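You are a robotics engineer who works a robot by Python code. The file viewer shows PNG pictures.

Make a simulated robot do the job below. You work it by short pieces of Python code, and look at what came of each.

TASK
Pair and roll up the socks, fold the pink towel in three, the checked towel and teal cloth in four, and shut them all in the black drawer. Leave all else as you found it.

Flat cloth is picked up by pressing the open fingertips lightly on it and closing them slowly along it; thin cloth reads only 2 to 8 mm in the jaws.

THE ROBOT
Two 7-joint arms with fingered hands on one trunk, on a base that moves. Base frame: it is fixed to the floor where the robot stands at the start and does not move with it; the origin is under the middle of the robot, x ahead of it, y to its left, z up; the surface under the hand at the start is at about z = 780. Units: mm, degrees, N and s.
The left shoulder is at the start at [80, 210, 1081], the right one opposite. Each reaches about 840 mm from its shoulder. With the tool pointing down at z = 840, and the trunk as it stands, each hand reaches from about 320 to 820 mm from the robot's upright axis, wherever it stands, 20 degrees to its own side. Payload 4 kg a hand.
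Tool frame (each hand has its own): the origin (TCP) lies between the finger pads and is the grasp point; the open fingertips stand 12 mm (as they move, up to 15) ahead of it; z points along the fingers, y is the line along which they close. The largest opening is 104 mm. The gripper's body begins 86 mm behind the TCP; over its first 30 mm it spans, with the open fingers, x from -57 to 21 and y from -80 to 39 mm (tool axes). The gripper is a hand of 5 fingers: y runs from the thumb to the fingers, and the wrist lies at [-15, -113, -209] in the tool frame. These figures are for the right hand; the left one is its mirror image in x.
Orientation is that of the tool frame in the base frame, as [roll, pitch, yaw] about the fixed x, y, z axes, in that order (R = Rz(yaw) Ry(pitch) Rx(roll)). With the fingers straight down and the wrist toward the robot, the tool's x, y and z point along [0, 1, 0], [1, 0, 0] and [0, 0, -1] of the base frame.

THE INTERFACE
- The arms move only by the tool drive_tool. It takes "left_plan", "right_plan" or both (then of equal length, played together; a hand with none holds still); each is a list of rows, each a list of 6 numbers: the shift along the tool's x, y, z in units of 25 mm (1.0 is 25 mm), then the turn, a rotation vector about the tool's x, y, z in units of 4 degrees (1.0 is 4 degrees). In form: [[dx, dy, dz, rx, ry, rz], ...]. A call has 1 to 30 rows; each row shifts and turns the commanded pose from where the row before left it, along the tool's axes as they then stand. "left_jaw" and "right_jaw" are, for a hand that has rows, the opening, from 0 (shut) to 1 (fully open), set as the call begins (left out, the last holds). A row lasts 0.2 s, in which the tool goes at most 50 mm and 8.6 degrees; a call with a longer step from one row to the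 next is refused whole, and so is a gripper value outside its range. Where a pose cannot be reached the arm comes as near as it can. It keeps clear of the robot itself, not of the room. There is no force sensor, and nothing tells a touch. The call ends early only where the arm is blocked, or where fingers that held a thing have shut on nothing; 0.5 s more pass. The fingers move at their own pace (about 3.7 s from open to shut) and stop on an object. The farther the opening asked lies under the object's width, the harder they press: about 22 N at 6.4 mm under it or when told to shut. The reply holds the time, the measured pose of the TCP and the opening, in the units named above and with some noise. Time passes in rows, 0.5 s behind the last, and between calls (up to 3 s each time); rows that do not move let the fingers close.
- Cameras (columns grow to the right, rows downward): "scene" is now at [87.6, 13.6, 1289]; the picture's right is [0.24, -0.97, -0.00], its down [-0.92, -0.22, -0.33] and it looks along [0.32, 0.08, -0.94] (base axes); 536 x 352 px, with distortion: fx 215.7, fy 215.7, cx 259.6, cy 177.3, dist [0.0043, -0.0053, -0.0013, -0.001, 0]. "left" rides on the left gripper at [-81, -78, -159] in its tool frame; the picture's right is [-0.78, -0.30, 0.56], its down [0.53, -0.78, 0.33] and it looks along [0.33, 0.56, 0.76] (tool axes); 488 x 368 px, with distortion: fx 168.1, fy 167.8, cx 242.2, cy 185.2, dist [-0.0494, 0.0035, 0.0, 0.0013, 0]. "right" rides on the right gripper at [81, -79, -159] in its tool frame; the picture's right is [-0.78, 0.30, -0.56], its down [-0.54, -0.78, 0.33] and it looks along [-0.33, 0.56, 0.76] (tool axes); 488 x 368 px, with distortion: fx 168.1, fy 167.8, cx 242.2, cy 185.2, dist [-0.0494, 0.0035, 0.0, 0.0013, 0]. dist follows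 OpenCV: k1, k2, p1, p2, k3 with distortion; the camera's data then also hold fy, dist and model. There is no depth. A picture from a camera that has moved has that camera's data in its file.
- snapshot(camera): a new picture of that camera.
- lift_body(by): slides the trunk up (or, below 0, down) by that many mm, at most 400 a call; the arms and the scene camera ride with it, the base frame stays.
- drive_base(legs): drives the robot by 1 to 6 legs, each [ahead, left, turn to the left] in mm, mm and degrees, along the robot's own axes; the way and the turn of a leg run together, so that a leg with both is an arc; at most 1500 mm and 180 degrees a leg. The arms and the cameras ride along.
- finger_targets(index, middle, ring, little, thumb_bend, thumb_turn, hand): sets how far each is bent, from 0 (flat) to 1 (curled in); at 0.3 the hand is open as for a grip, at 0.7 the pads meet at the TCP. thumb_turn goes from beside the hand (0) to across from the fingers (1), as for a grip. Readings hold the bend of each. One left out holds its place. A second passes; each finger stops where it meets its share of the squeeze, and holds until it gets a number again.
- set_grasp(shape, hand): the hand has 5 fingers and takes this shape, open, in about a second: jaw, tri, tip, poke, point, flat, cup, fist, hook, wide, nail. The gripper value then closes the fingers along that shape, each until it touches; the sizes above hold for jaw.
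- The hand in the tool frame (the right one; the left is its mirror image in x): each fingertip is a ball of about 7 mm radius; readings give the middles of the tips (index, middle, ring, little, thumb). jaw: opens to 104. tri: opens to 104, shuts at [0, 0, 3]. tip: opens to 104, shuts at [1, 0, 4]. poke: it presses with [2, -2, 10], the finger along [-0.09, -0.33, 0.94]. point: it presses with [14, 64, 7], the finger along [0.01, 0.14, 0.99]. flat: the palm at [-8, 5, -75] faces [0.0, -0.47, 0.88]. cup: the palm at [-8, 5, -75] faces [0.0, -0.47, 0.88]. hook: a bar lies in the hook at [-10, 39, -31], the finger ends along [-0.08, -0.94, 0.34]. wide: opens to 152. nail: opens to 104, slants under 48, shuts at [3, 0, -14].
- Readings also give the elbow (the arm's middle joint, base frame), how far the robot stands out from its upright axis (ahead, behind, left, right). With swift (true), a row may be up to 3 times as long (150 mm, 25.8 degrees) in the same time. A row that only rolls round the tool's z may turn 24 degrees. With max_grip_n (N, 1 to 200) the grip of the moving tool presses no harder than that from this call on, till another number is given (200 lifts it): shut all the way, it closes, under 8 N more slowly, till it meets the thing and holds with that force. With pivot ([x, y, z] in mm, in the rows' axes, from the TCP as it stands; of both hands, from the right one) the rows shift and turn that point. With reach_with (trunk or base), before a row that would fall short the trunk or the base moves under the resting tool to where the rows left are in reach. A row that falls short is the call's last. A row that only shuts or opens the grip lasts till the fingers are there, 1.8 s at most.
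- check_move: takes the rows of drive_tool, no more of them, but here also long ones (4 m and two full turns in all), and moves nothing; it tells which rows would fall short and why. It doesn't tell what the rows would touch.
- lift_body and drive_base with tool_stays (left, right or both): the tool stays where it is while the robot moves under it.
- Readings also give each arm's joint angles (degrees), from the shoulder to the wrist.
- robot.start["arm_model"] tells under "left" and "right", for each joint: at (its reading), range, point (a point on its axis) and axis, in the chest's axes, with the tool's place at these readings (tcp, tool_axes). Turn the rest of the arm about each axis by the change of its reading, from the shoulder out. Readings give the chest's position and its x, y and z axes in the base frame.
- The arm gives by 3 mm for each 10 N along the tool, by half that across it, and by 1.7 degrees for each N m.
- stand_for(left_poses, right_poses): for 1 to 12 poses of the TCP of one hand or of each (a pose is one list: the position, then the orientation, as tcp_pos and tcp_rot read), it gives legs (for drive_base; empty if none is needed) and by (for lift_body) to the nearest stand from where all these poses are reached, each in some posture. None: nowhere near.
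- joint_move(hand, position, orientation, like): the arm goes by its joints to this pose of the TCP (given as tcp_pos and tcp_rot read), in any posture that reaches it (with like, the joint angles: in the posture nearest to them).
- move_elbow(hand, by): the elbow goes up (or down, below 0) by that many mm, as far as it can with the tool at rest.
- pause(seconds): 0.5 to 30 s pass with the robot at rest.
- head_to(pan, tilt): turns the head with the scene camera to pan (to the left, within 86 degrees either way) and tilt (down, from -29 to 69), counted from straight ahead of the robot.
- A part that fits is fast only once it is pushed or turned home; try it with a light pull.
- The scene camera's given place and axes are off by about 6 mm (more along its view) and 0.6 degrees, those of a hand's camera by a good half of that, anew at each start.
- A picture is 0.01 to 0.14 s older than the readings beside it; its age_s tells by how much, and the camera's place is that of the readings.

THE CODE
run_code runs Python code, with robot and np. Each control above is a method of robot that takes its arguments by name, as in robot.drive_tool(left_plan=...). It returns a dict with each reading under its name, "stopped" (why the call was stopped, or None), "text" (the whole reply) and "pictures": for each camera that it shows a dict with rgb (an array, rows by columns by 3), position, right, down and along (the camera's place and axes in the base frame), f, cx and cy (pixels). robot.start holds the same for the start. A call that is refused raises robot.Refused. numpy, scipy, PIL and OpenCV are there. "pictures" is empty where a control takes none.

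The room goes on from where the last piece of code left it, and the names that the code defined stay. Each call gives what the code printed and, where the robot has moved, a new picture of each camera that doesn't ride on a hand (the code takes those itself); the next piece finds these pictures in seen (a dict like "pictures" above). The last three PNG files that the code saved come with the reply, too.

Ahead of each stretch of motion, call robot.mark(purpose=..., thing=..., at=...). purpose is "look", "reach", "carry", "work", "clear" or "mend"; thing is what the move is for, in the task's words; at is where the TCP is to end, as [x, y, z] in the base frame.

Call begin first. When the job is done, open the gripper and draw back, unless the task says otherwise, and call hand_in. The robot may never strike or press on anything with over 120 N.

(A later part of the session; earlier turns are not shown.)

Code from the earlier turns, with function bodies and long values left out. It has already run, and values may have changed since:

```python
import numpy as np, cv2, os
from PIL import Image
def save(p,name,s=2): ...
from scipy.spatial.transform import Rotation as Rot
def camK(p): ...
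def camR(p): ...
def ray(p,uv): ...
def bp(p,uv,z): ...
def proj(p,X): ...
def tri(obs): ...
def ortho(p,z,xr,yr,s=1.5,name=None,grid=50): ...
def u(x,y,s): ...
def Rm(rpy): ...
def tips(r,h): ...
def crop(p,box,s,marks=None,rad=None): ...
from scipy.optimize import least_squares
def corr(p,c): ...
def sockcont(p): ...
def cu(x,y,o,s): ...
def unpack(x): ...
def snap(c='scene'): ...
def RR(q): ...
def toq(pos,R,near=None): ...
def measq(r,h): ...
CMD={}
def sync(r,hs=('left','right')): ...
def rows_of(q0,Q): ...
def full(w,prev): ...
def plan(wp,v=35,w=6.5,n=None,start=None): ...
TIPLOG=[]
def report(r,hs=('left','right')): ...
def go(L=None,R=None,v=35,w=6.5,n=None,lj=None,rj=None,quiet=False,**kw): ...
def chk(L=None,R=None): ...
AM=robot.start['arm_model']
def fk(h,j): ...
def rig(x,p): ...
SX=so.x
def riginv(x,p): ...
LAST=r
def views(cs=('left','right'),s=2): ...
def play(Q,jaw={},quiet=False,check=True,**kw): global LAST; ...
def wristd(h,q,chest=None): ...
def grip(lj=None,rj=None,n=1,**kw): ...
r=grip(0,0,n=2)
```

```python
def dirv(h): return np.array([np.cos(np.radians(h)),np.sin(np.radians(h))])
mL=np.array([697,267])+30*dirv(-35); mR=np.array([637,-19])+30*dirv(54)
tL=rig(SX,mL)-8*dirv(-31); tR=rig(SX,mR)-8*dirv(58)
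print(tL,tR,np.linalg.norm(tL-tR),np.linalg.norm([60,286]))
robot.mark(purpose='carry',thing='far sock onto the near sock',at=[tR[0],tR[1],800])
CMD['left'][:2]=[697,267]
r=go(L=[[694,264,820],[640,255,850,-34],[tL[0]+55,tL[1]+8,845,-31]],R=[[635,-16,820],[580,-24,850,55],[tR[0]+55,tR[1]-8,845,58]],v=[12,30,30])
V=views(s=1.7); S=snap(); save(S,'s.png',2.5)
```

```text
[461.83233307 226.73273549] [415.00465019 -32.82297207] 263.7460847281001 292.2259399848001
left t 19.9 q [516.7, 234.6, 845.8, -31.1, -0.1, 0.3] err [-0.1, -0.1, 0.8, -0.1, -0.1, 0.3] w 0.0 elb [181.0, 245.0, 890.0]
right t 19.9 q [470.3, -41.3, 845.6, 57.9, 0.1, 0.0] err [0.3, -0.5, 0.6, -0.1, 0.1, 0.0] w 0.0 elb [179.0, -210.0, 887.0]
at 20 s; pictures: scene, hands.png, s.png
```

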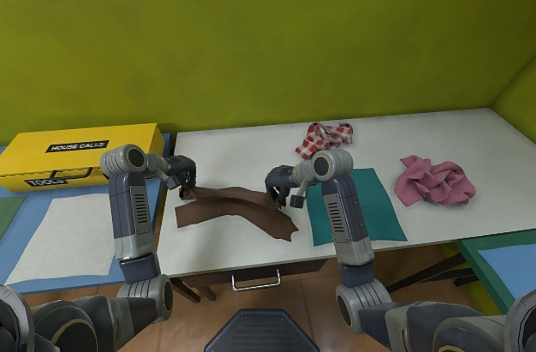

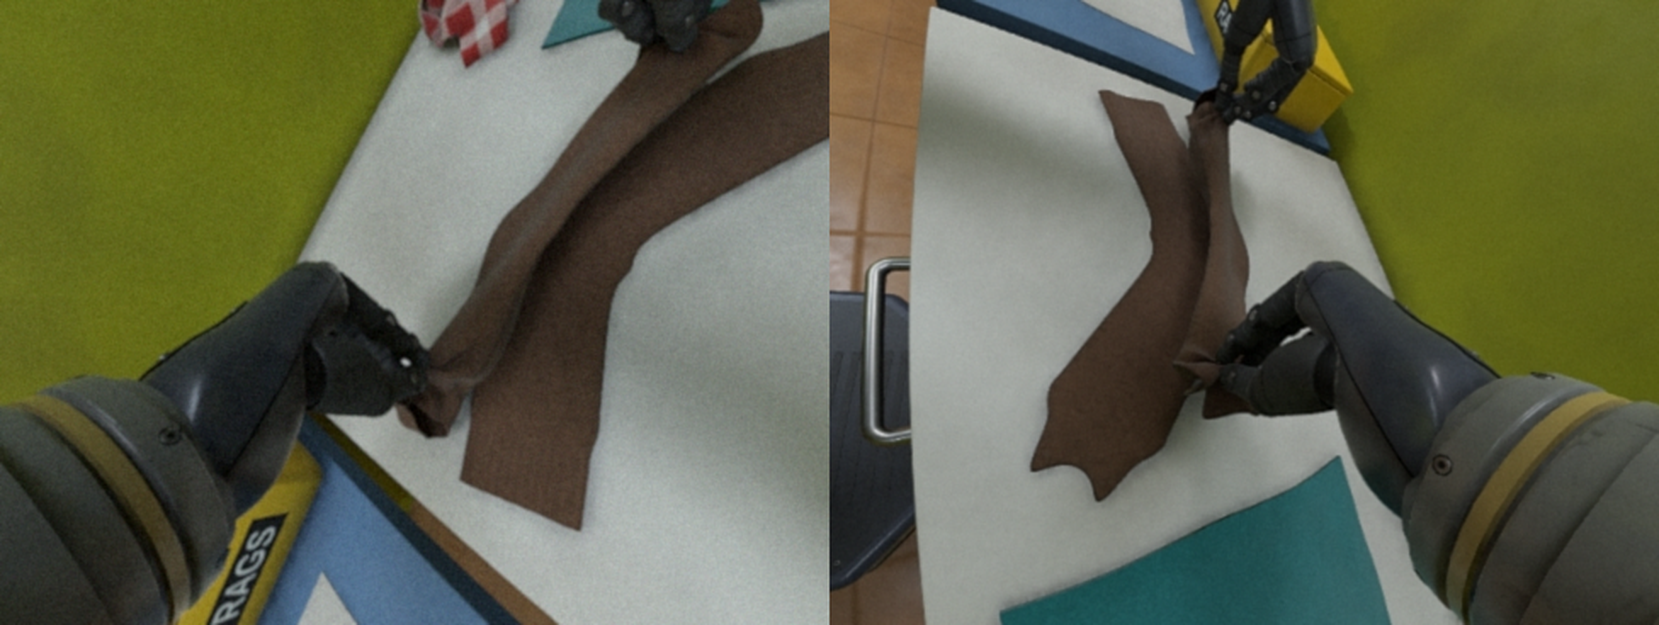

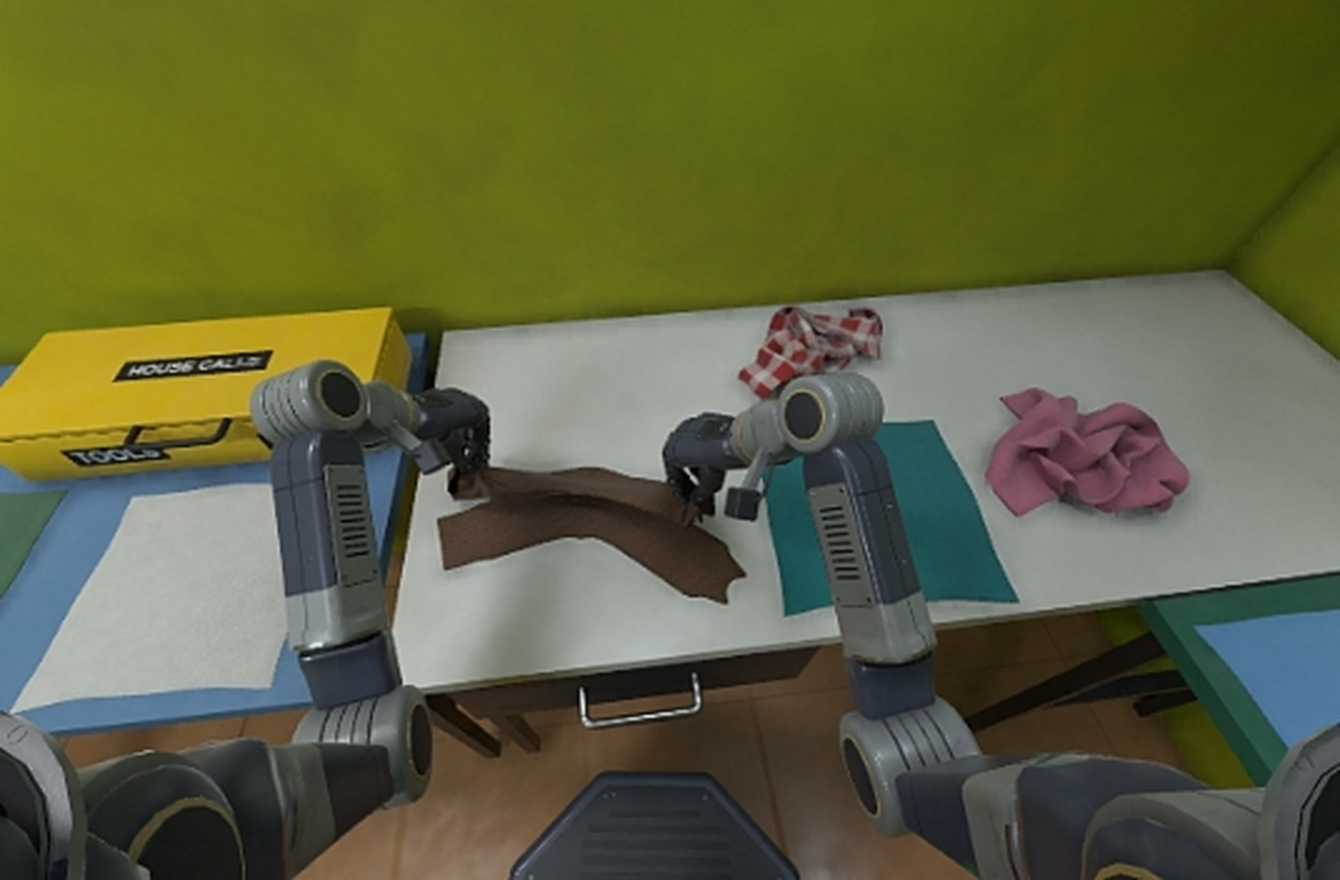

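```python
r=go(L=[[tL[0]+28,tL[1]+4,818],[tL[0],tL[1],802]],R=[[tR[0]+28,tR[1]-4,818],[tR[0],tR[1],802]],v=[14,10])
V=views(s=1.7); S=snap(); ortho(S,782,(300,650),(-200,380),2.4,'o1.png')
```

```text
left t 22.2 q [460.8, 226.7, 803.6, -31.2, -0.1, 0.3] err [-1.0, -0.0, 1.6, -0.2, -0.1, 0.3] w 0.0 elb [114.0, 223.0, 873.0]
right t 22.2 q [415.0, -33.3, 803.0, 57.9, 0.1, 0.0] err [-0.0, -0.5, 1.0, -0.1, 0.1, 0.0] w 0.0 elb [110.0, -213.0, 872.0]
at 22 s; pictures: scene, hands.png, o1.png
```

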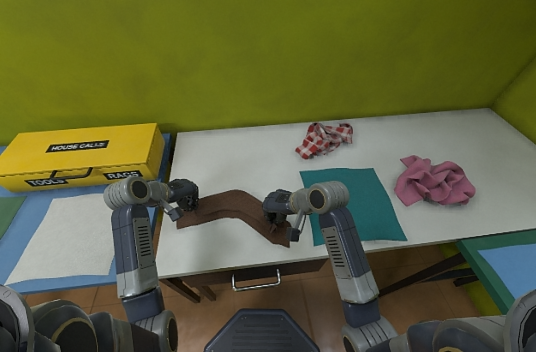

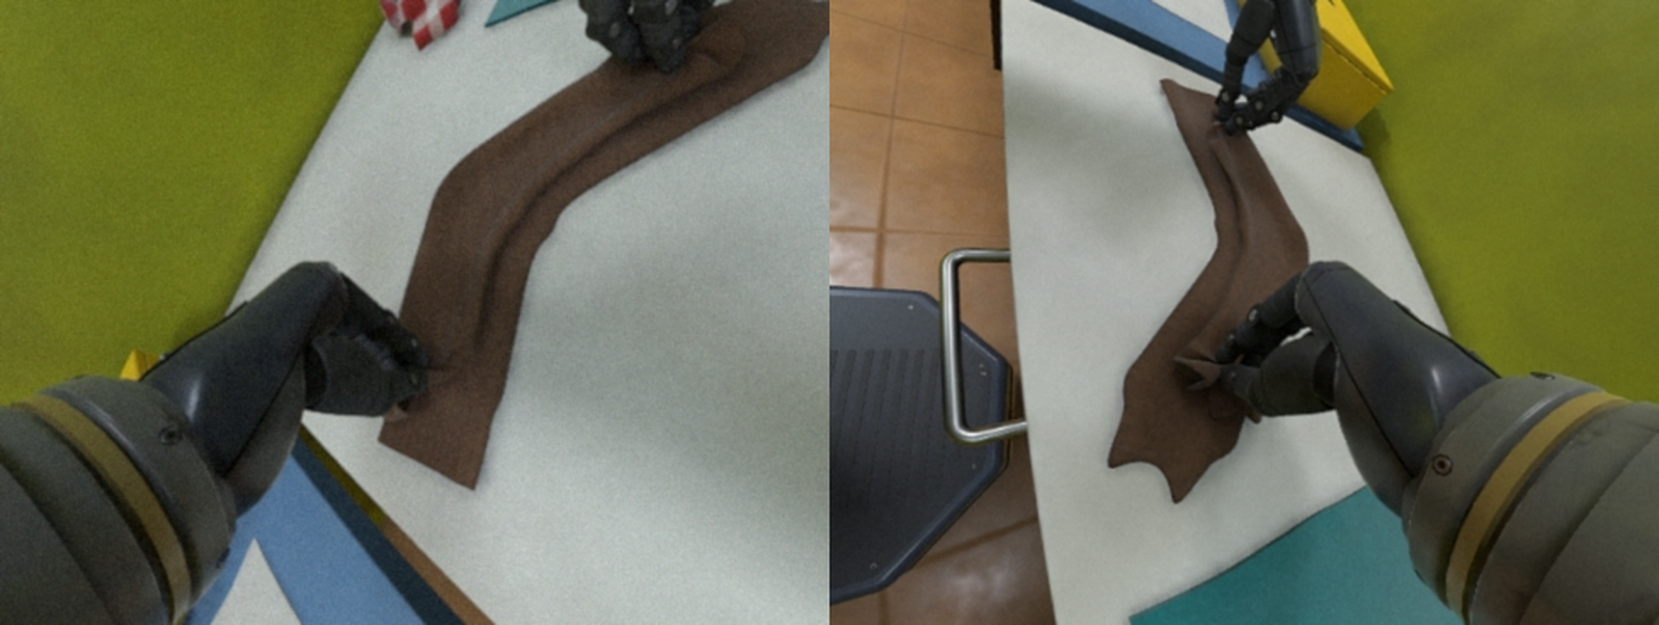

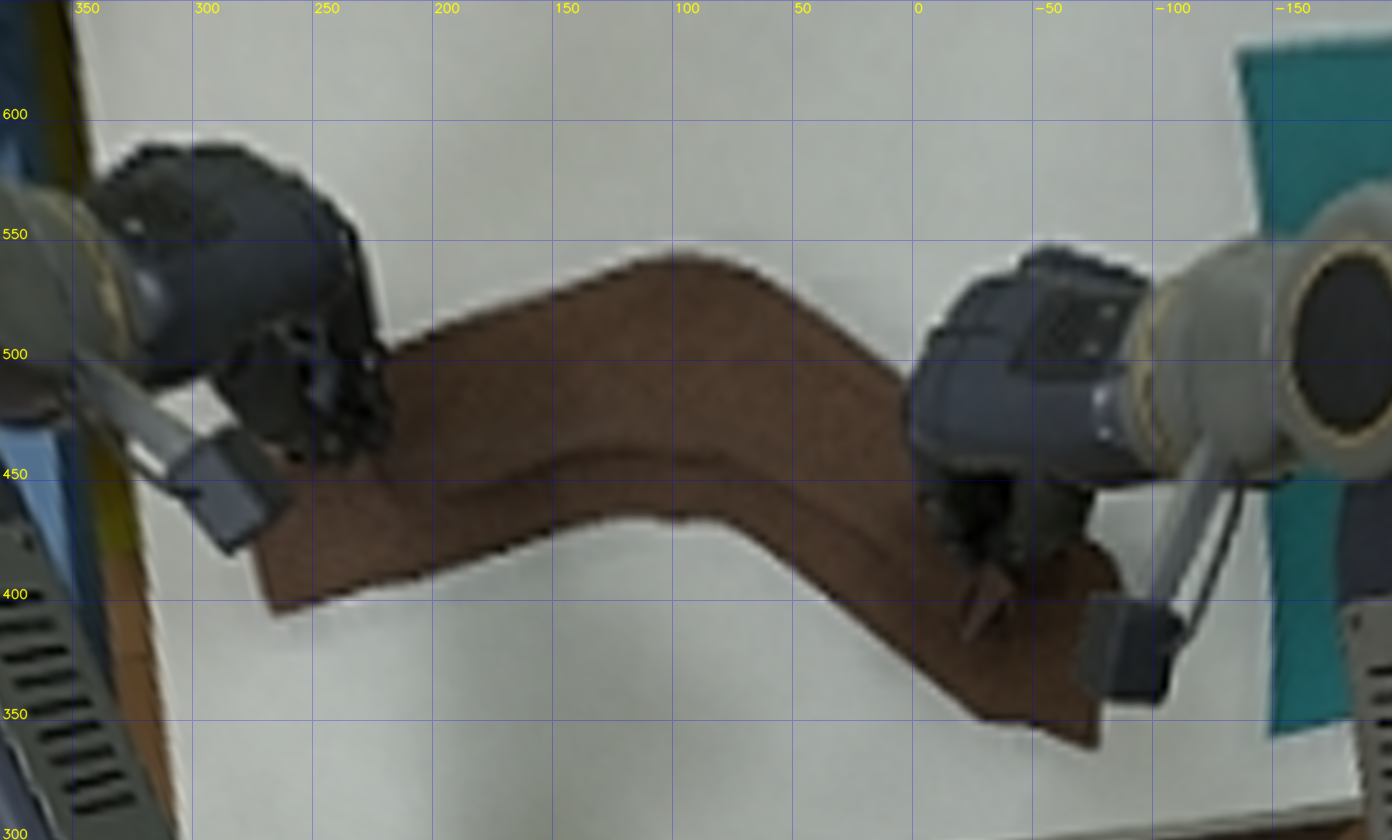

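```python
r=go(L=[[459,229,814],[450,231,808],[449,231,797]],R=[[411,-35,814],[399,-38,808],[398,-38,797]],v=8)
robot.mark(purpose='clear',thing='socks',at=[386,-57,850])
r=go(L=[449-8,231+20,797],R=[398-12,-38-19,797],n=8,lj=.45,rj=.45)
r=go(L=[[441,251,815],[440,262,860]],R=[[386,-57,815],[378,-75,850]],v=[12,25])
V=views(s=1.7); S=snap(); ortho(S,782,(300,650),(-200,380),2.4,'o1.png')
```

```text
left t 24.5 q [448.8, 231.0, 798.1, -31.2, -0.1, 0.3] err [-0.2, 0.0, 1.1, -0.2, -0.1, 0.3] w 0.0 elb [103.0, 219.0, 871.0]
right t 24.5 q [397.2, -38.5, 798.0, 57.9, 0.2, 0.0] err [-0.8, -0.5, 1.0, -0.1, 0.2, 0.0] w 0.0 elb [89.0, -214.0, 871.0]
left t 27.2 q [441.2, 250.7, 798.2, -31.2, -0.1, 0.3] err [0.2, -0.3, 1.2, -0.2, -0.1, 0.3] w 46.9 elb [102.0, 220.0, 871.0]
right t 27.2 q [386.1, -57.2, 797.5, 57.9, 0.2, 0.0] err [0.1, -0.2, 0.5, -0.1, 0.2, 0.0] w 46.5 elb [74.0, -214.0, 871.0]
left t 29.0 q [440.2, 261.8, 860.9, -31.2, -0.1, 0.3] err [0.2, -0.2, 0.9, -0.2, -0.1, 0.3] w 46.9 elb [139.0, 236.0, 878.0]
right t 29.0 q [378.3, -75.6, 851.0, 57.9, 0.2, 0.0] err [0.3, -0.6, 1.0, -0.1, 0.2, 0.0] w 46.5 elb [97.0, -213.0, 871.0]
at 29 s; pictures: scene, hands.png, o1.png
```

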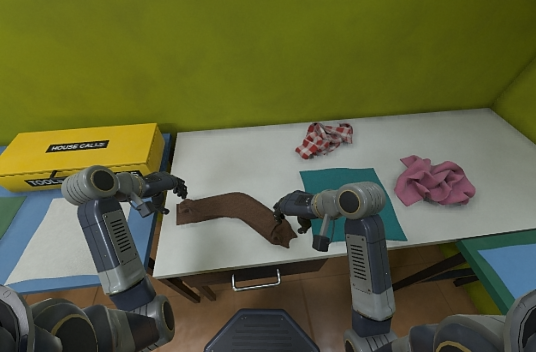

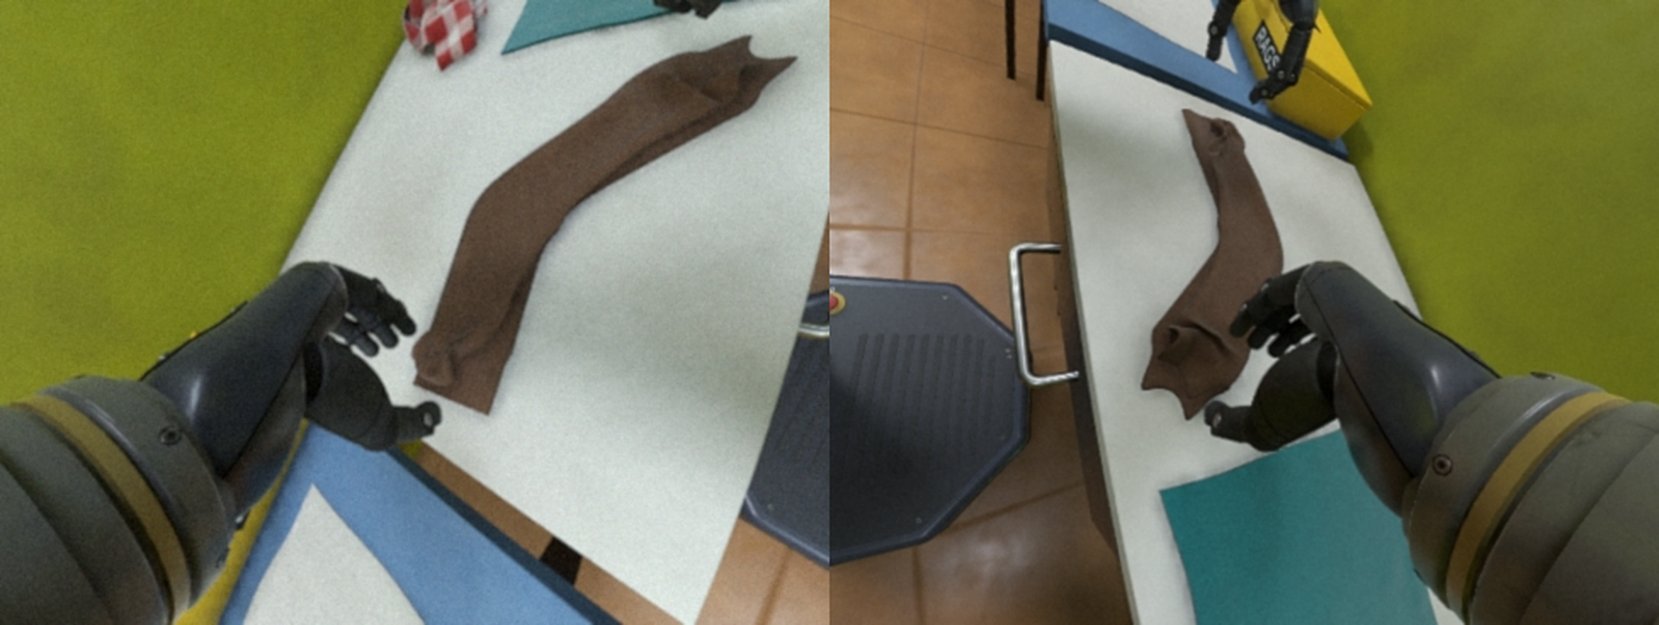

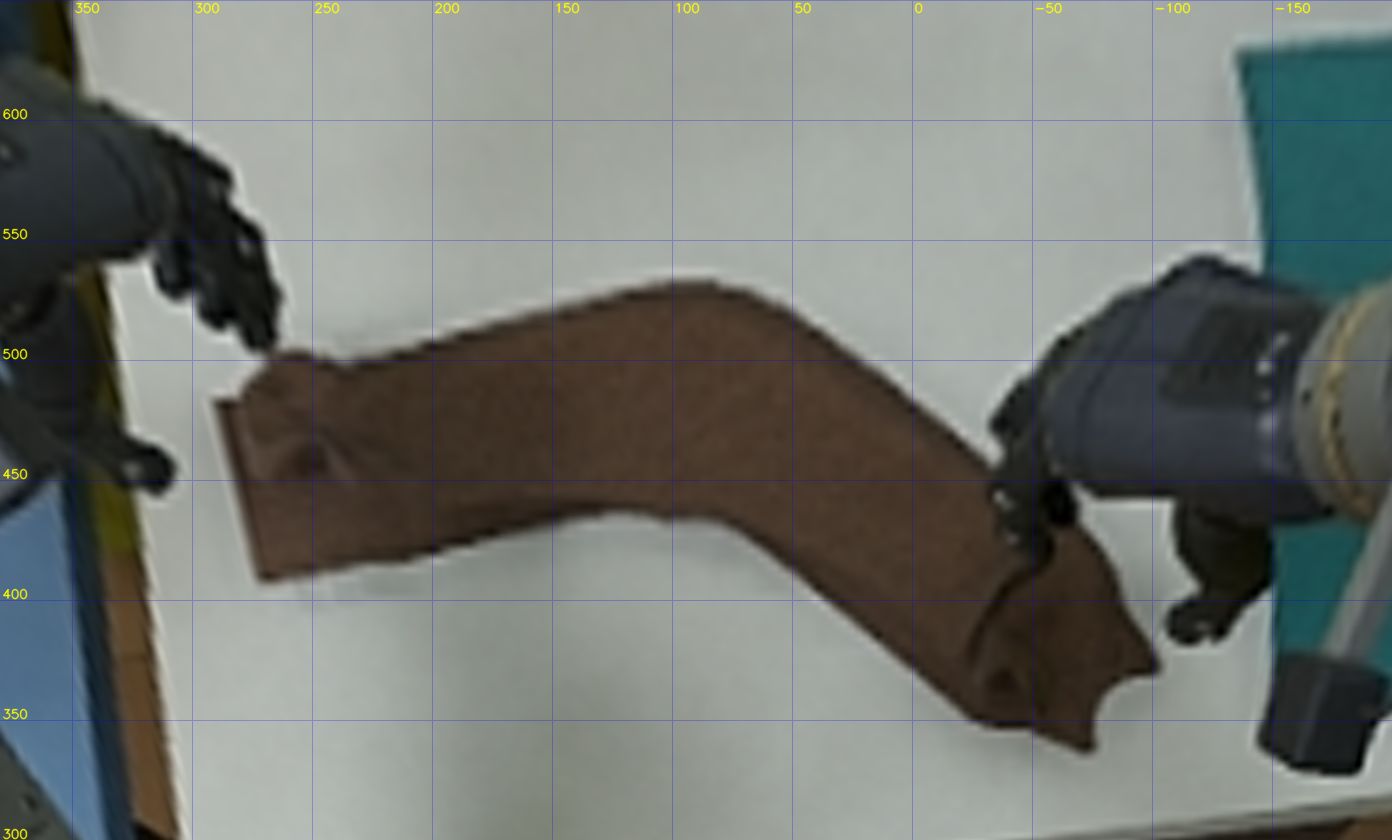

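```python
def avg(c,n=4):
    ps=[snap(c) for _ in range(n)]; p=dict(ps[-1]); p['rgb']=np.mean([q['rgb'] for q in ps],0).round().astype(np.uint8); return p
def gam(im,g=.7): return (255*(im/255.)**g).astype(np.uint8)
Lh=avg('left');Rh=avg('right')
Image.fromarray(gam(np.hstack([crop(Lh,(220,150,340,270),6),crop(Rh,(160,140,280,260),6)]))).save('c1.png')
Image.fromarray(gam(np.hstack([crop(Rh,(180,40,280,140),7),crop(Lh,(370,5,470,105),7)]))).save('c2.png')
```

```text
at 29 s; pictures: c1.png, c2.png
```

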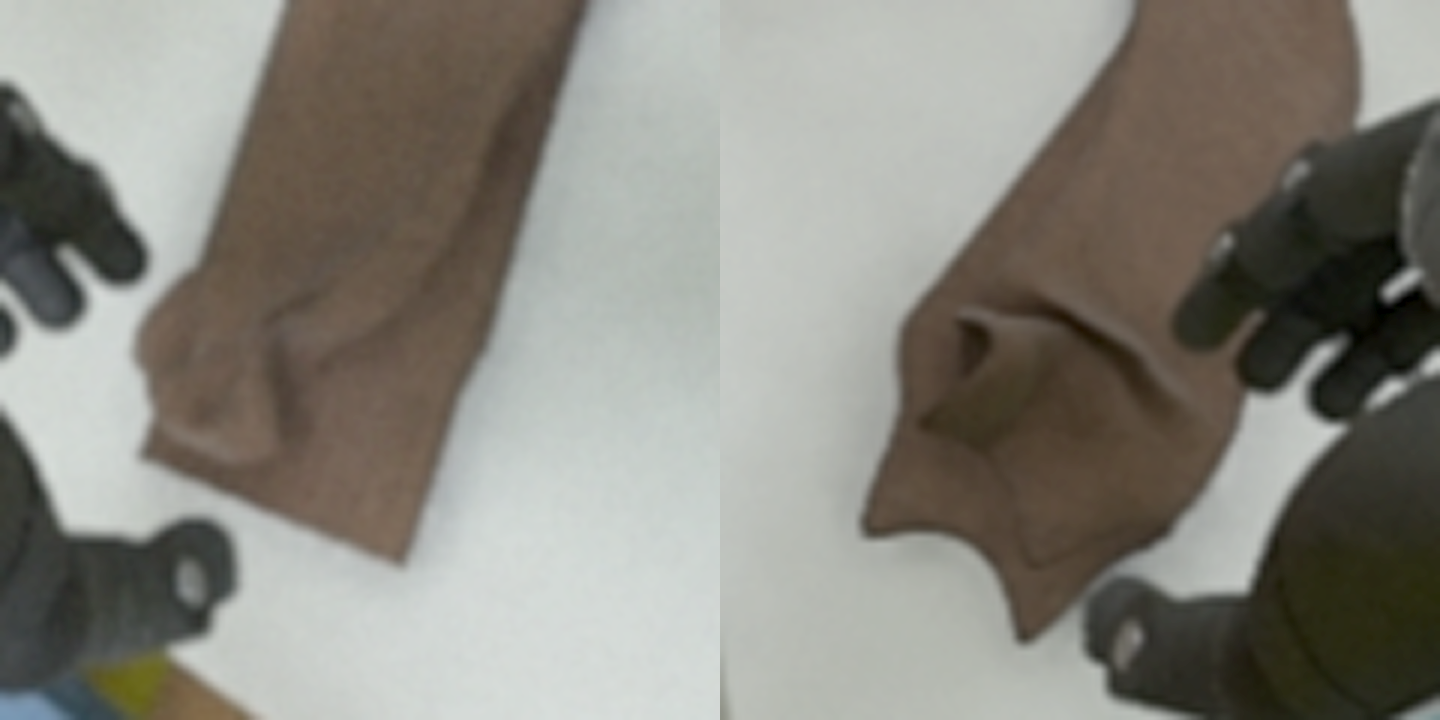

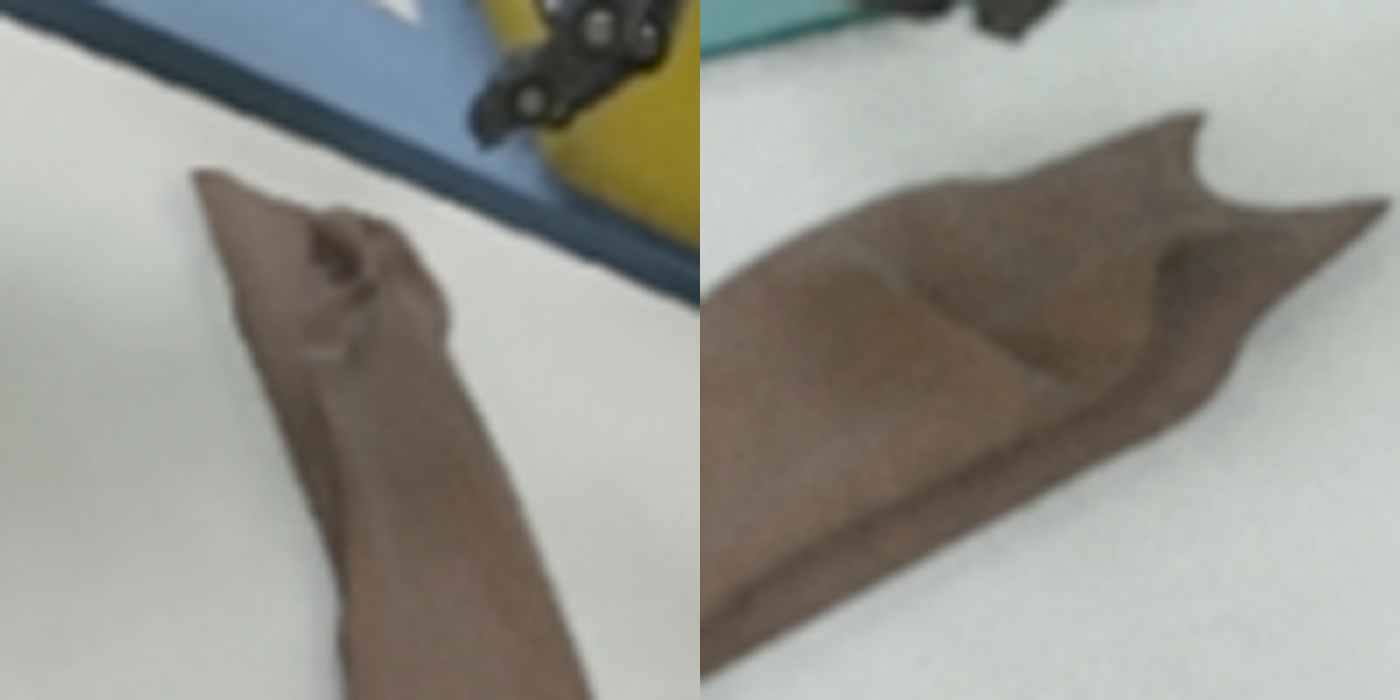

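```python
def chest(): 
    return np.array(LAST['chest position']),np.array(LAST['chest axes']).T
def ik(h,q,j0=None,ch=None,iters=150):
    c,Rc=ch or chest(); pt=Rc.T@(np.array(q[:3])-c); Rt=Rc.T@RR(np.array(q,float))
    rg=np.array(AM[h]['range']); j0=np.array(LAST[h+'_joint angles'] if j0 is None else j0,float); j0=np.clip(j0,rg[:,0]+1.1,rg[:,1]-1.1)
    def f(j):
        p,R,_=fk(h,j); return np.r_[p-pt,3*Rot.from_matrix(Rt.T@R).as_rotvec(degrees=True),.02*(j-j0)*np.array([2,1,2,1,1,1,1])]
    s=least_squares(f,j0,bounds=(rg[:,0]+1,rg[:,1]-1),max_nfev=iters)
    pts=fk(h,s.x)[2]@Rc.T+c
    return s.x,np.linalg.norm(s.fun[:6]),pts
def short(c): return [l[:150] for l in c['text'].split('\n') if 'fingertips' not in l]
def chk(L=None,R=None):
    a={}
    for h,x in (('left',L),('right',R)):
        if x is None: continue
        x=x if np.ndim(x[0]) else [x]; Q=[];p=CMD[h]
        for y in x: p=full(y,p);Q.append(p)
        a[h+'_plan']=rows_of(CMD[h],Q)
    r=robot.check_move(**a); print(short(r)); return 'fall short' not in r['text']
for t in (30,40):
    chk(R=[365,-75,795,55,t,0]); print(t,[np.round(a) for a in ik('right',[365,-75,795,55,t,0])[:2]])
for P_ in ([410,-15],[470,70]):
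  for t in (-30,-45,-60):
    chk(R=[*P_,810,55,t,0]); print(P_,t,[np.round(a) for a in ik('right',[*P_,810,55,t,0])[:2]])
for P_ in ([480,90],[450,230]):
  for t in (35,-30,-45,-60):
    chk(L=[*P_,810,-75,t,0]); print('L',P_,t,[np.round(a) for a in ik('left',[*P_,810,-75,t,0])[:2]])
```

```text
['every row is in reach']
30 [array([ 11., -18.,   1., 110.,  65., -69., -79.]), np.float64(0.0)]
['every row is in reach']
40 [array([ 14., -20.,   3., 103.,  79., -71., -92.]), np.float64(0.0)]
['every row is in reach']
[410, -15] -30 [array([ -15.,   31.,  -20.,   85.,   13., -108.,  -17.]), np.float64(0.0)]
['every row is in reach']
[410, -15] -45 [array([ -15.,   42.,  -30.,   69.,   19., -114.,  -11.]), np.float64(0.0)]
['every row is in reach']
[410, -15] -60 [array([ -49.,   51.,   34.,   49.,  -39., -114.,  -34.]), np.float64(0.0)]
['every row is in reach']
[470, 70] -30 [array([-25.,  48., -20.,  57.,  17., -97., -13.]), np.float64(0.0)]
['every row is in reach']
[470, 70] -45 [array([ -31.,   61.,  -18.,   32.,   14., -100.,  -14.]), np.float64(0.0)]
['right hand would fall short: row 1 (row 1: joint 4 at its end (1 is at the shoulder); short by 11.0 mm and 3.0 degrees; no clear posture reaches the l']
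[470, 70] -60 [array([-38.,  74., -15.,   3.,   8., -95., -16.]), np.float64(15.0)]
['every row is in reach']
L [480, 90] 35 [array([ 16.,  18.,  -3.,  75.,  73., -89., -86.]), np.float64(0.0)]
['every row is in reach']
L [480, 90] -30 [array([  -4.,   38.,  -19.,   75.,   18., -106.,  -49.]), np.float64(0.0)]
['every row is in reach']
L [480, 90] -45 [array([ -11.,   44.,  -21.,   64.,    9., -111.,  -46.]), np.float64(0.0)]
['every row is in reach']
L [480, 90] -60 [array([ -18.,   50.,  -22.,   49.,    1., -113.,  -44.]), np.float64(0.0)]
['every row is in reach']
L [450, 230] 35 [array([  30.,   24.,    7.,   68.,   69., -111.,  -96.]), np.float64(0.0)]
['every row is in reach']
L [450, 230] -30 [array([  12.,   29.,  -13.,   87.,   14., -113.,  -70.]), np.float64(0.0)]
['every row is in reach']
L [450, 230] -45 [array([  22.,   37.,  -43.,   82.,   19., -114.,  -54.]), np.float64(0.0)]
['every row is in reach']
L [450, 230] -60 [array([ -21.,   33.,   12.,   74.,  -30., -114.,  -75.]), np.float64(0.0)]
at 29 s; pictures: scene
```

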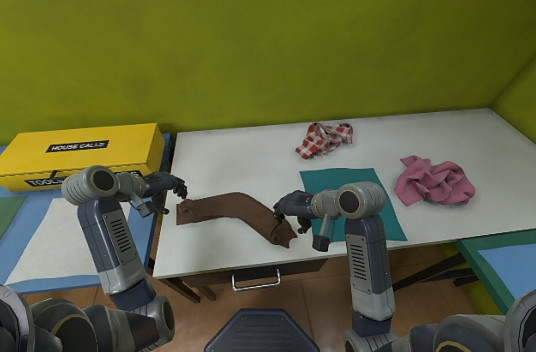

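```python
def ortho2(ps,z,xr,yr,s,name,grid=20,g=.75):
    ims=[gam(ortho(p,z,xr,yr,s,None,grid),g) for p in ps]; Image.fromarray(np.hstack(ims)).save(name)
ortho2([Rh,Lh],783,(320,520),(-120,60),4,'o1.png')
```

```text
at 29 s; pictures: o1.png
```

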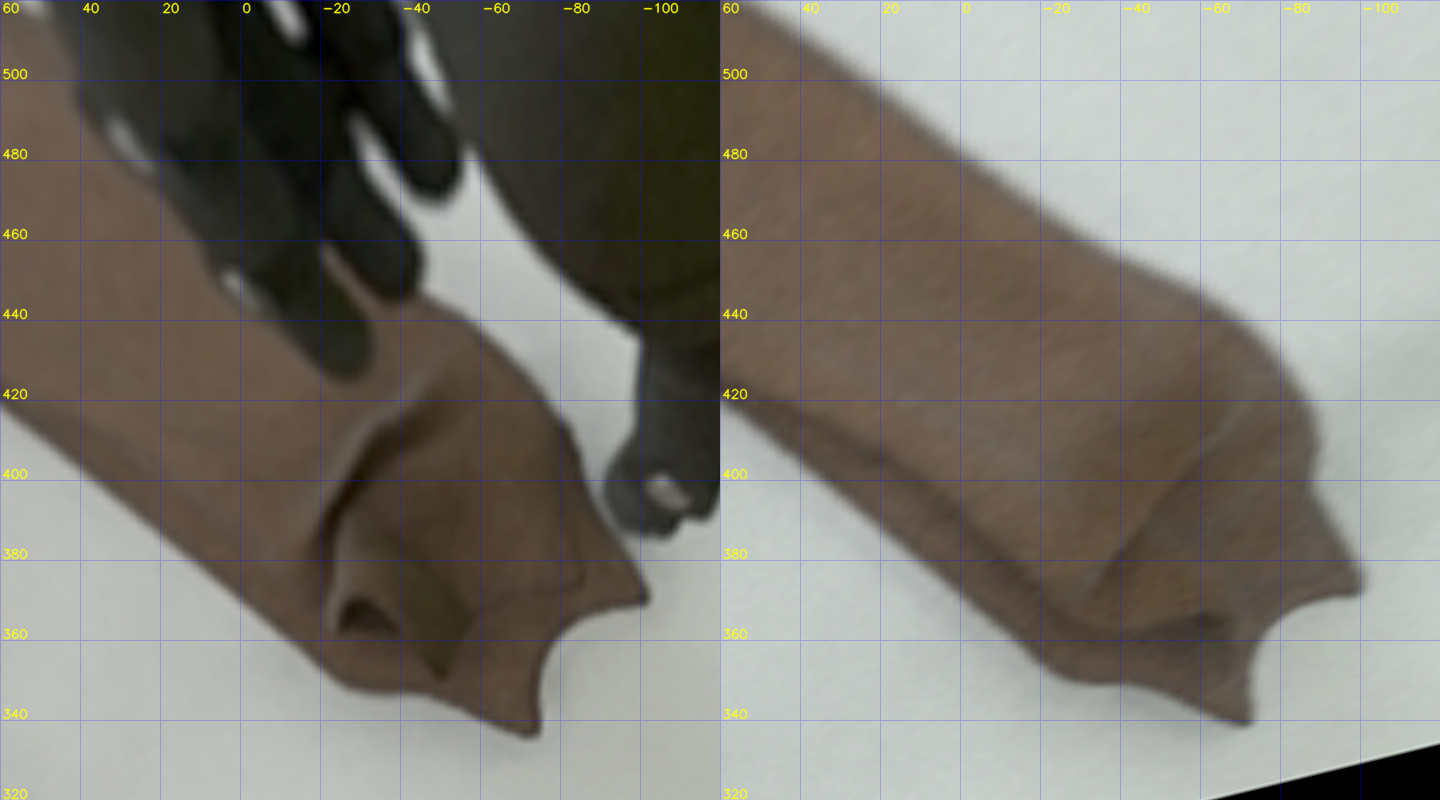

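```python
HD=52; O=np.array([358.,-78.5])
def sp(s,z,tilt=0,lat=0,hd=None,o=None):
    hd=HD if hd is None else hd; o=O if o is None else o
    p=o+s*dirv(hd)+lat*dirv(hd+90); return [p[0],p[1],z,hd,tilt,0]
robot.mark(purpose='reach',thing='toes of the paired socks',at=sp(25,790)[:3])
r=go(R=[sp(24,812,6),sp(25,789,6)],v=[20,9],rj=.35)
r=go(R=sp(40,790,0),n=7,rj=0)
r=grip(rj=0)
print(r['right_fingertips'])
robot.mark(purpose='work',thing='roll up the socks',at=sp(100,803)[:3])
r=go(R=sp(52,822,-15),v=10)
V=views(s=1.7)
```

```text
right t 30.5 q [373.0, -59.6, 794.4, 52.2, 6.0, 0.0] err [-0.4, -0.8, 5.4, 0.2, 0.0, 0.0] w 38.6 elb [27.0, -212.0, 875.0]
right t 32.7 q [383.7, -46.8, 795.4, 51.9, 0.7, -0.1] err [1.1, 0.2, 5.4, -0.1, 0.7, -0.1] w 0.0 elb [61.0, -215.0, 871.0]
right t 33.6 q [382.8, -46.7, 795.4, 52.0, 0.5, -0.2] err [0.2, 0.3, 5.4, 0.0, 0.5, -0.2] w 0.0 elb [61.0, -215.0, 871.0]
[[7.0, 4.2, 4.0], [-11.2, 6.9, 3.9], [-28.1, -0.1, 1.2], [-43.0, 2.2, -12.2], [-1.2, -9.0, 3.9]]
right t 35.0 q [389.7, -38.1, 822.6, 51.9, -15.0, 0.0] err [-0.3, -0.6, 0.6, -0.1, -0.0, 0.0] w 0.0 elb [150.0, -206.0, 879.0]
at 35 s; pictures: scene, hands.png
```

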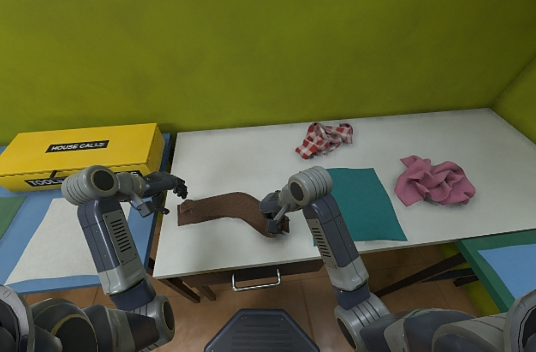

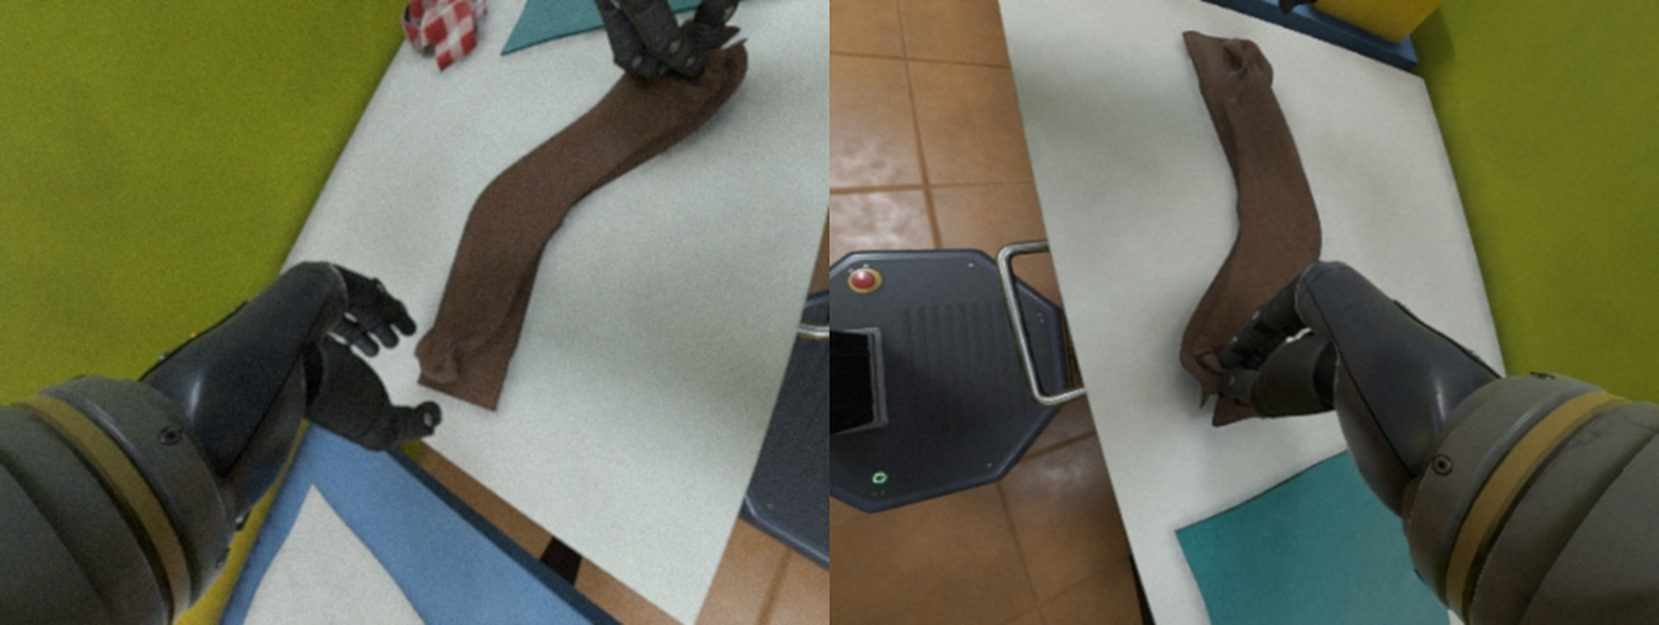

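```python
r=go(R=[sp(76,824,-35),sp(98,806,-45)],v=10,w=5)
V=views(s=1.7)
Image.fromarray(gam(np.hstack([crop(V['left'],(320,0,460,120),5),crop(V['right'],(160,150,300,270),5)]))).save('c1.png')
```

```text
right t 37.0 q [417.6, -2.1, 806.5, 51.8, -45.2, -0.1] err [-0.7, -0.8, 0.5, -0.2, -0.2, -0.1] w 0.0 elb [259.0, -149.0, 937.0]
at 37 s; pictures: scene, hands.png, c1.png
```

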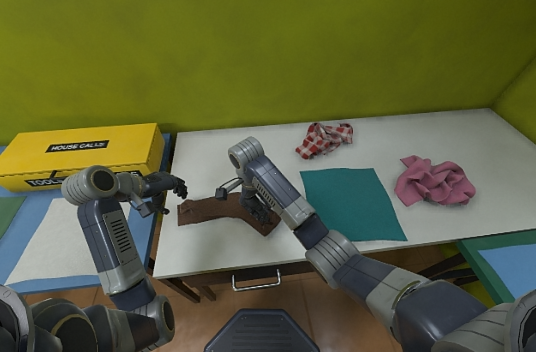

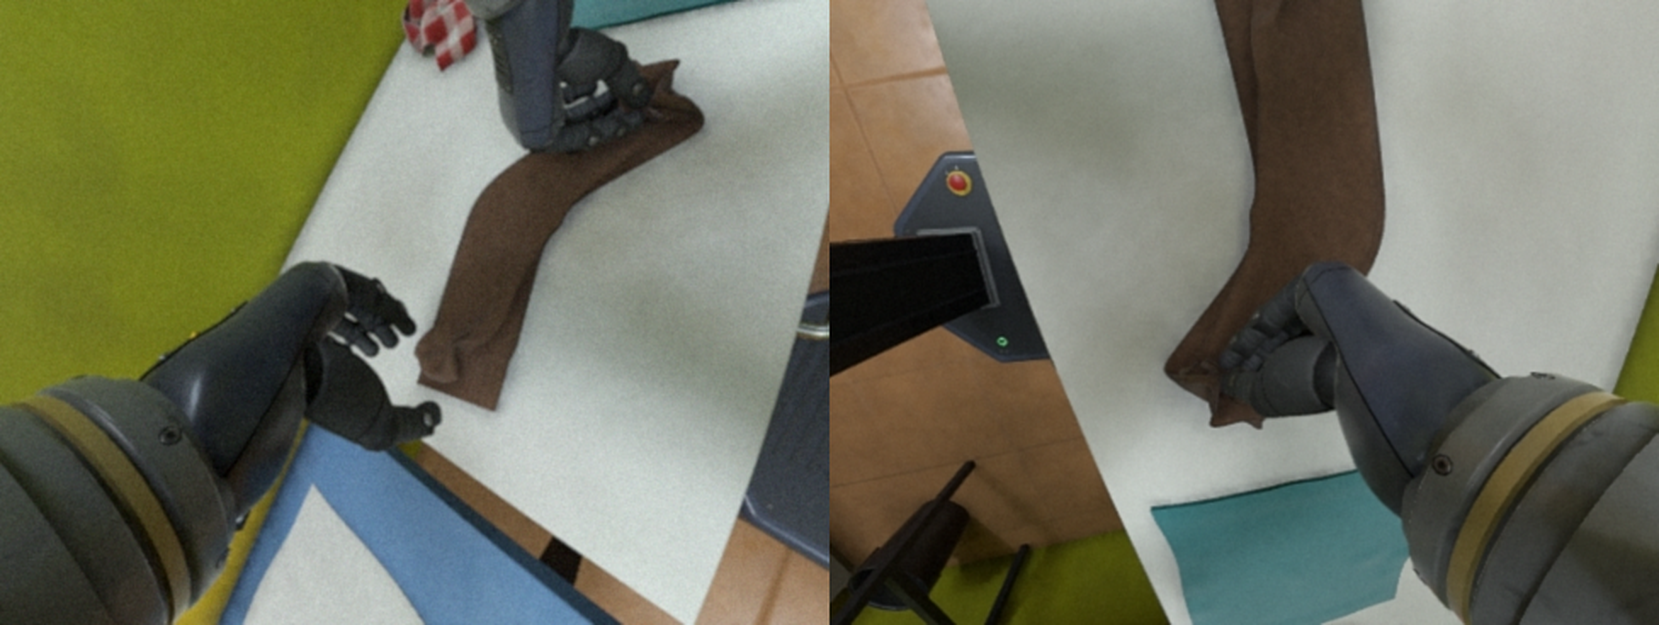

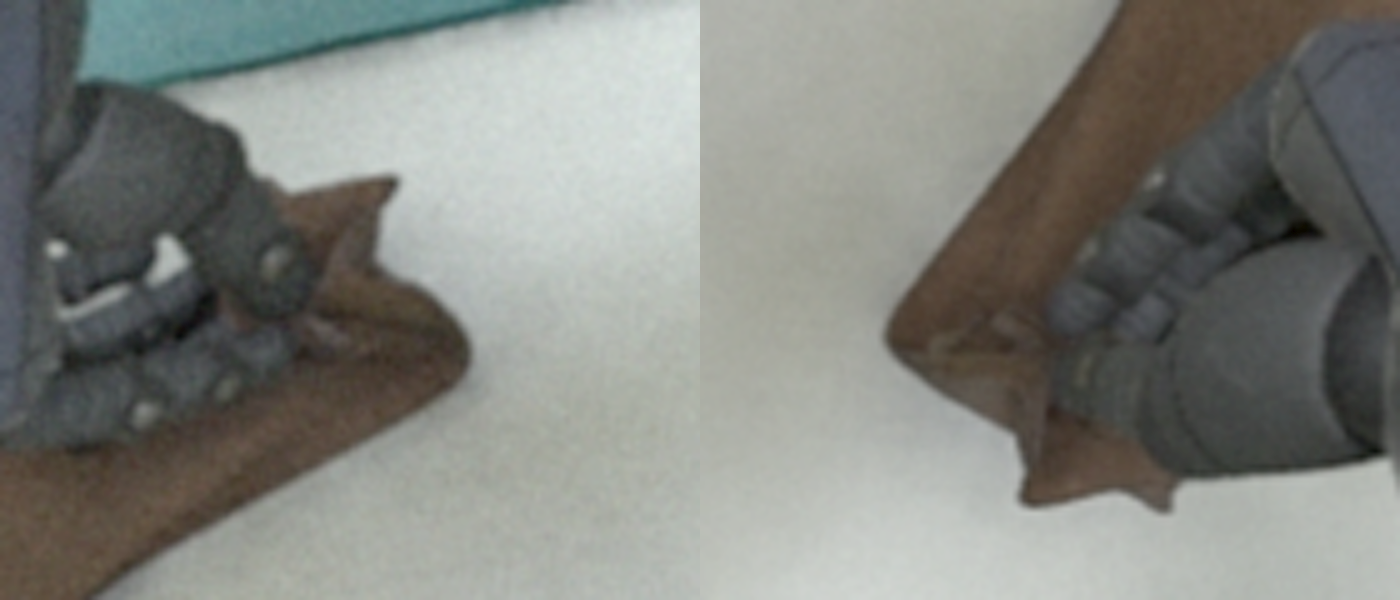

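```python
r=go(R=sp(106,805,-45),n=2)
r=go(R=sp(116,812,-45),n=4,rj=.2)
r=go(R=[sp(130,832,-35),sp(96,845,0)],v=20,rj=.5)
def look2(name='c1.png',bl=(300,0,460,140),br=(150,110,310,250)):
    global V
    V={'left':avg('left',3),'right':avg('right',3)}
    Image.fromarray(gam(np.hstack([crop(V['left'],bl,5),crop(V['right'],br,5)]))).save(name)
look2()
ortho2([V['right'],V['left']],790,(340,520),(-90,90),4,'o1.png')
```

```text
right t 38.0 q [423.1, 4.8, 805.7, 51.8, -45.2, -0.1] err [-0.2, -0.2, 0.7, -0.2, -0.2, -0.1] w 0.0 elb [263.0, -144.0, 942.0]
right t 39.6 q [429.0, 12.1, 812.8, 51.8, -45.1, -0.1] err [-0.4, -0.8, 0.8, -0.2, -0.1, -0.1] w 22.4 elb [270.0, -138.0, 949.0]
right t 42.0 q [417.5, -3.4, 845.4, 51.8, 0.2, -0.1] err [0.4, -0.5, 0.4, -0.2, 0.2, -0.1] w 50.2 elb [137.0, -205.0, 876.0]
at 42 s; pictures: scene, c1.png, o1.png
```

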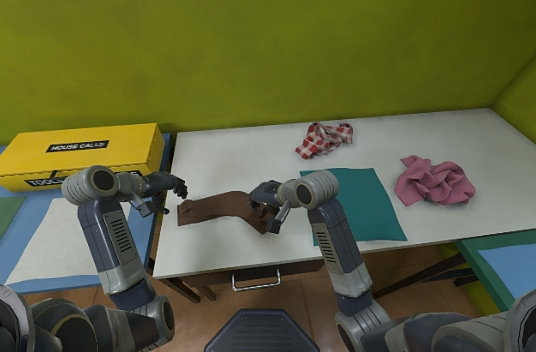

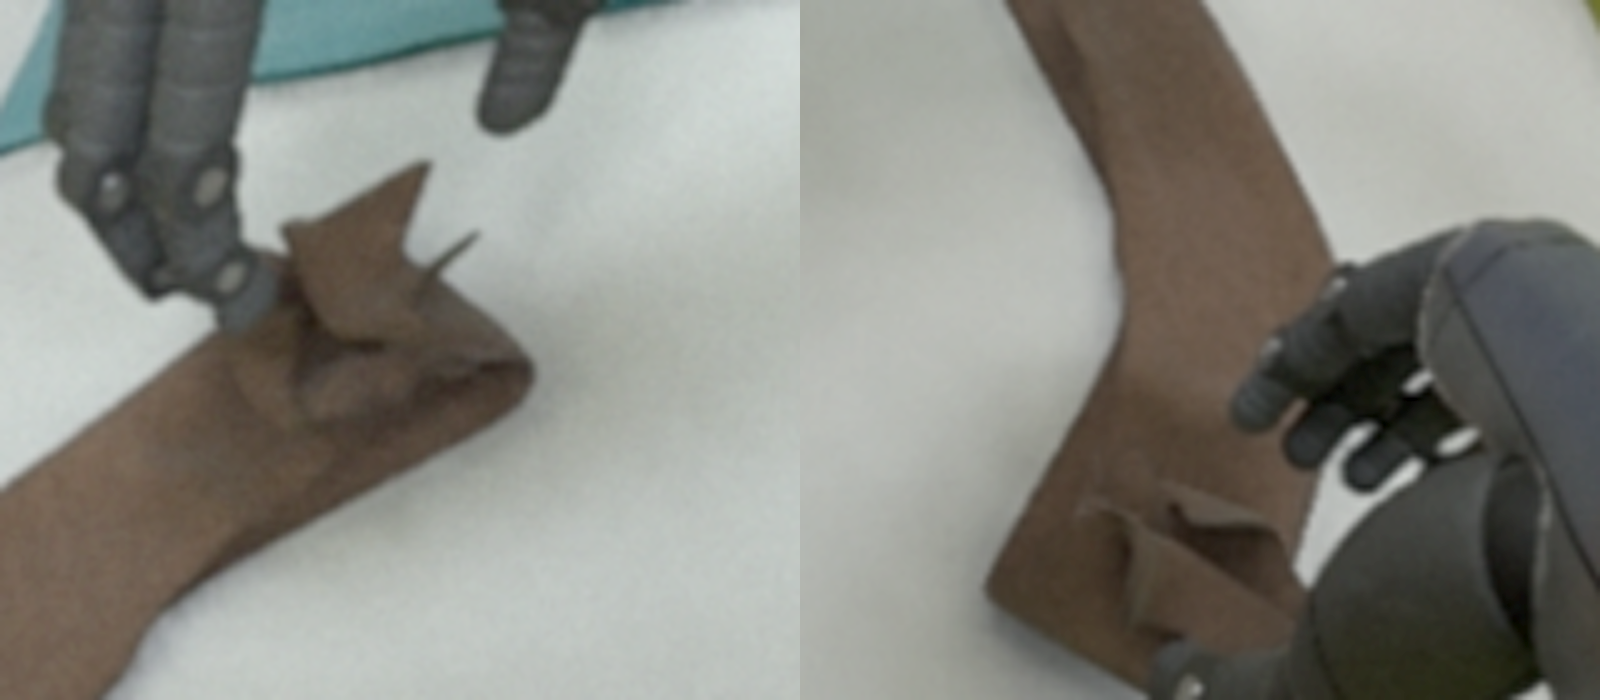

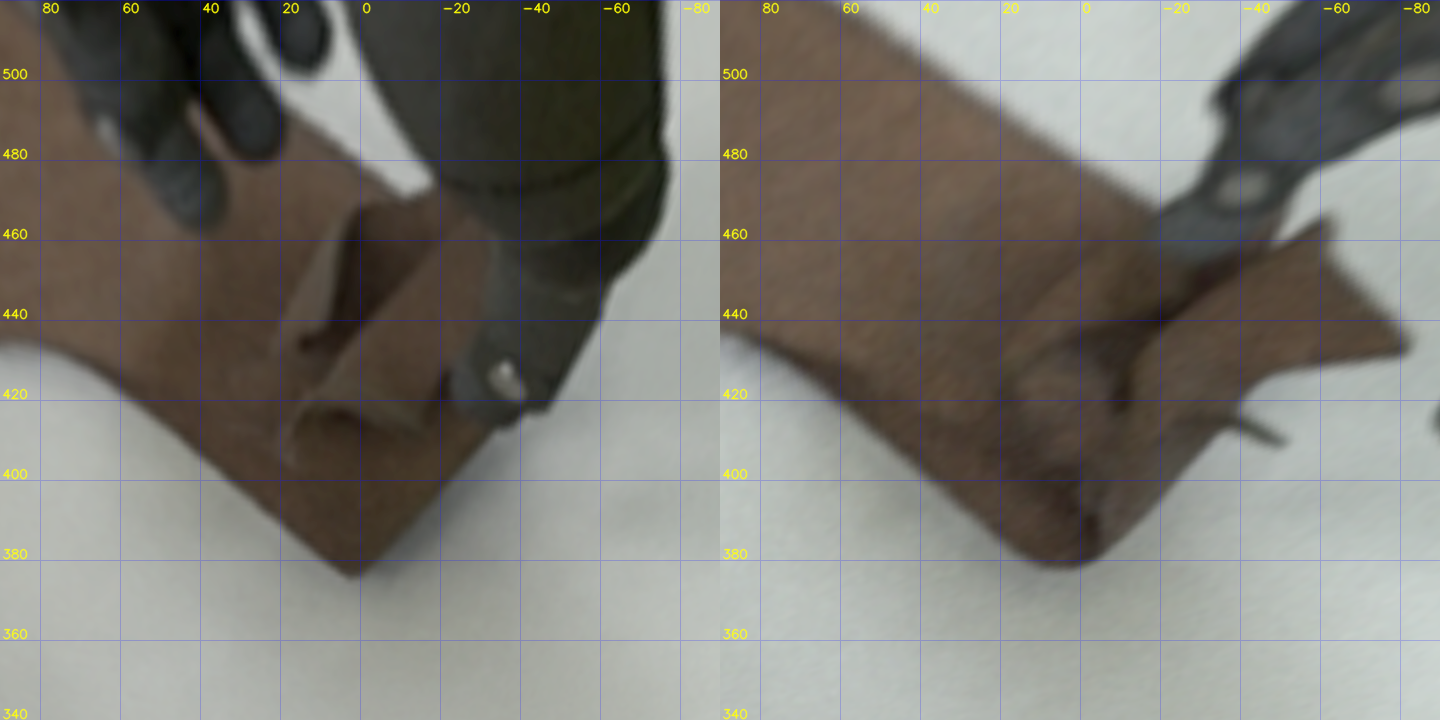

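```python
def ft(sf,zf,a,t,lat=0,hd=None,o=None):
    c,s=np.cos(np.radians(t)),np.sin(np.radians(t))
    return np.array(sp(sf-a*c-4*s,zf-a*s+4*c,t,lat,hd,o))
r=go(R=[ft(84,822,29,8,-3),ft(104,808,29,8,-3),ft(121,802,29,10,-3),ft(122,795,29,10,-3)],v=[20,14,10,6],rj=.42)
look2()
```

```text
right t 43.9 q [417.2, -7.8, 797.4, 51.8, 9.9, -0.2] err [-0.3, -0.5, 3.5, -0.2, -0.1, -0.2] w 43.9 elb [70.0, -215.0, 871.0]
at 44 s; pictures: scene, c1.png
```

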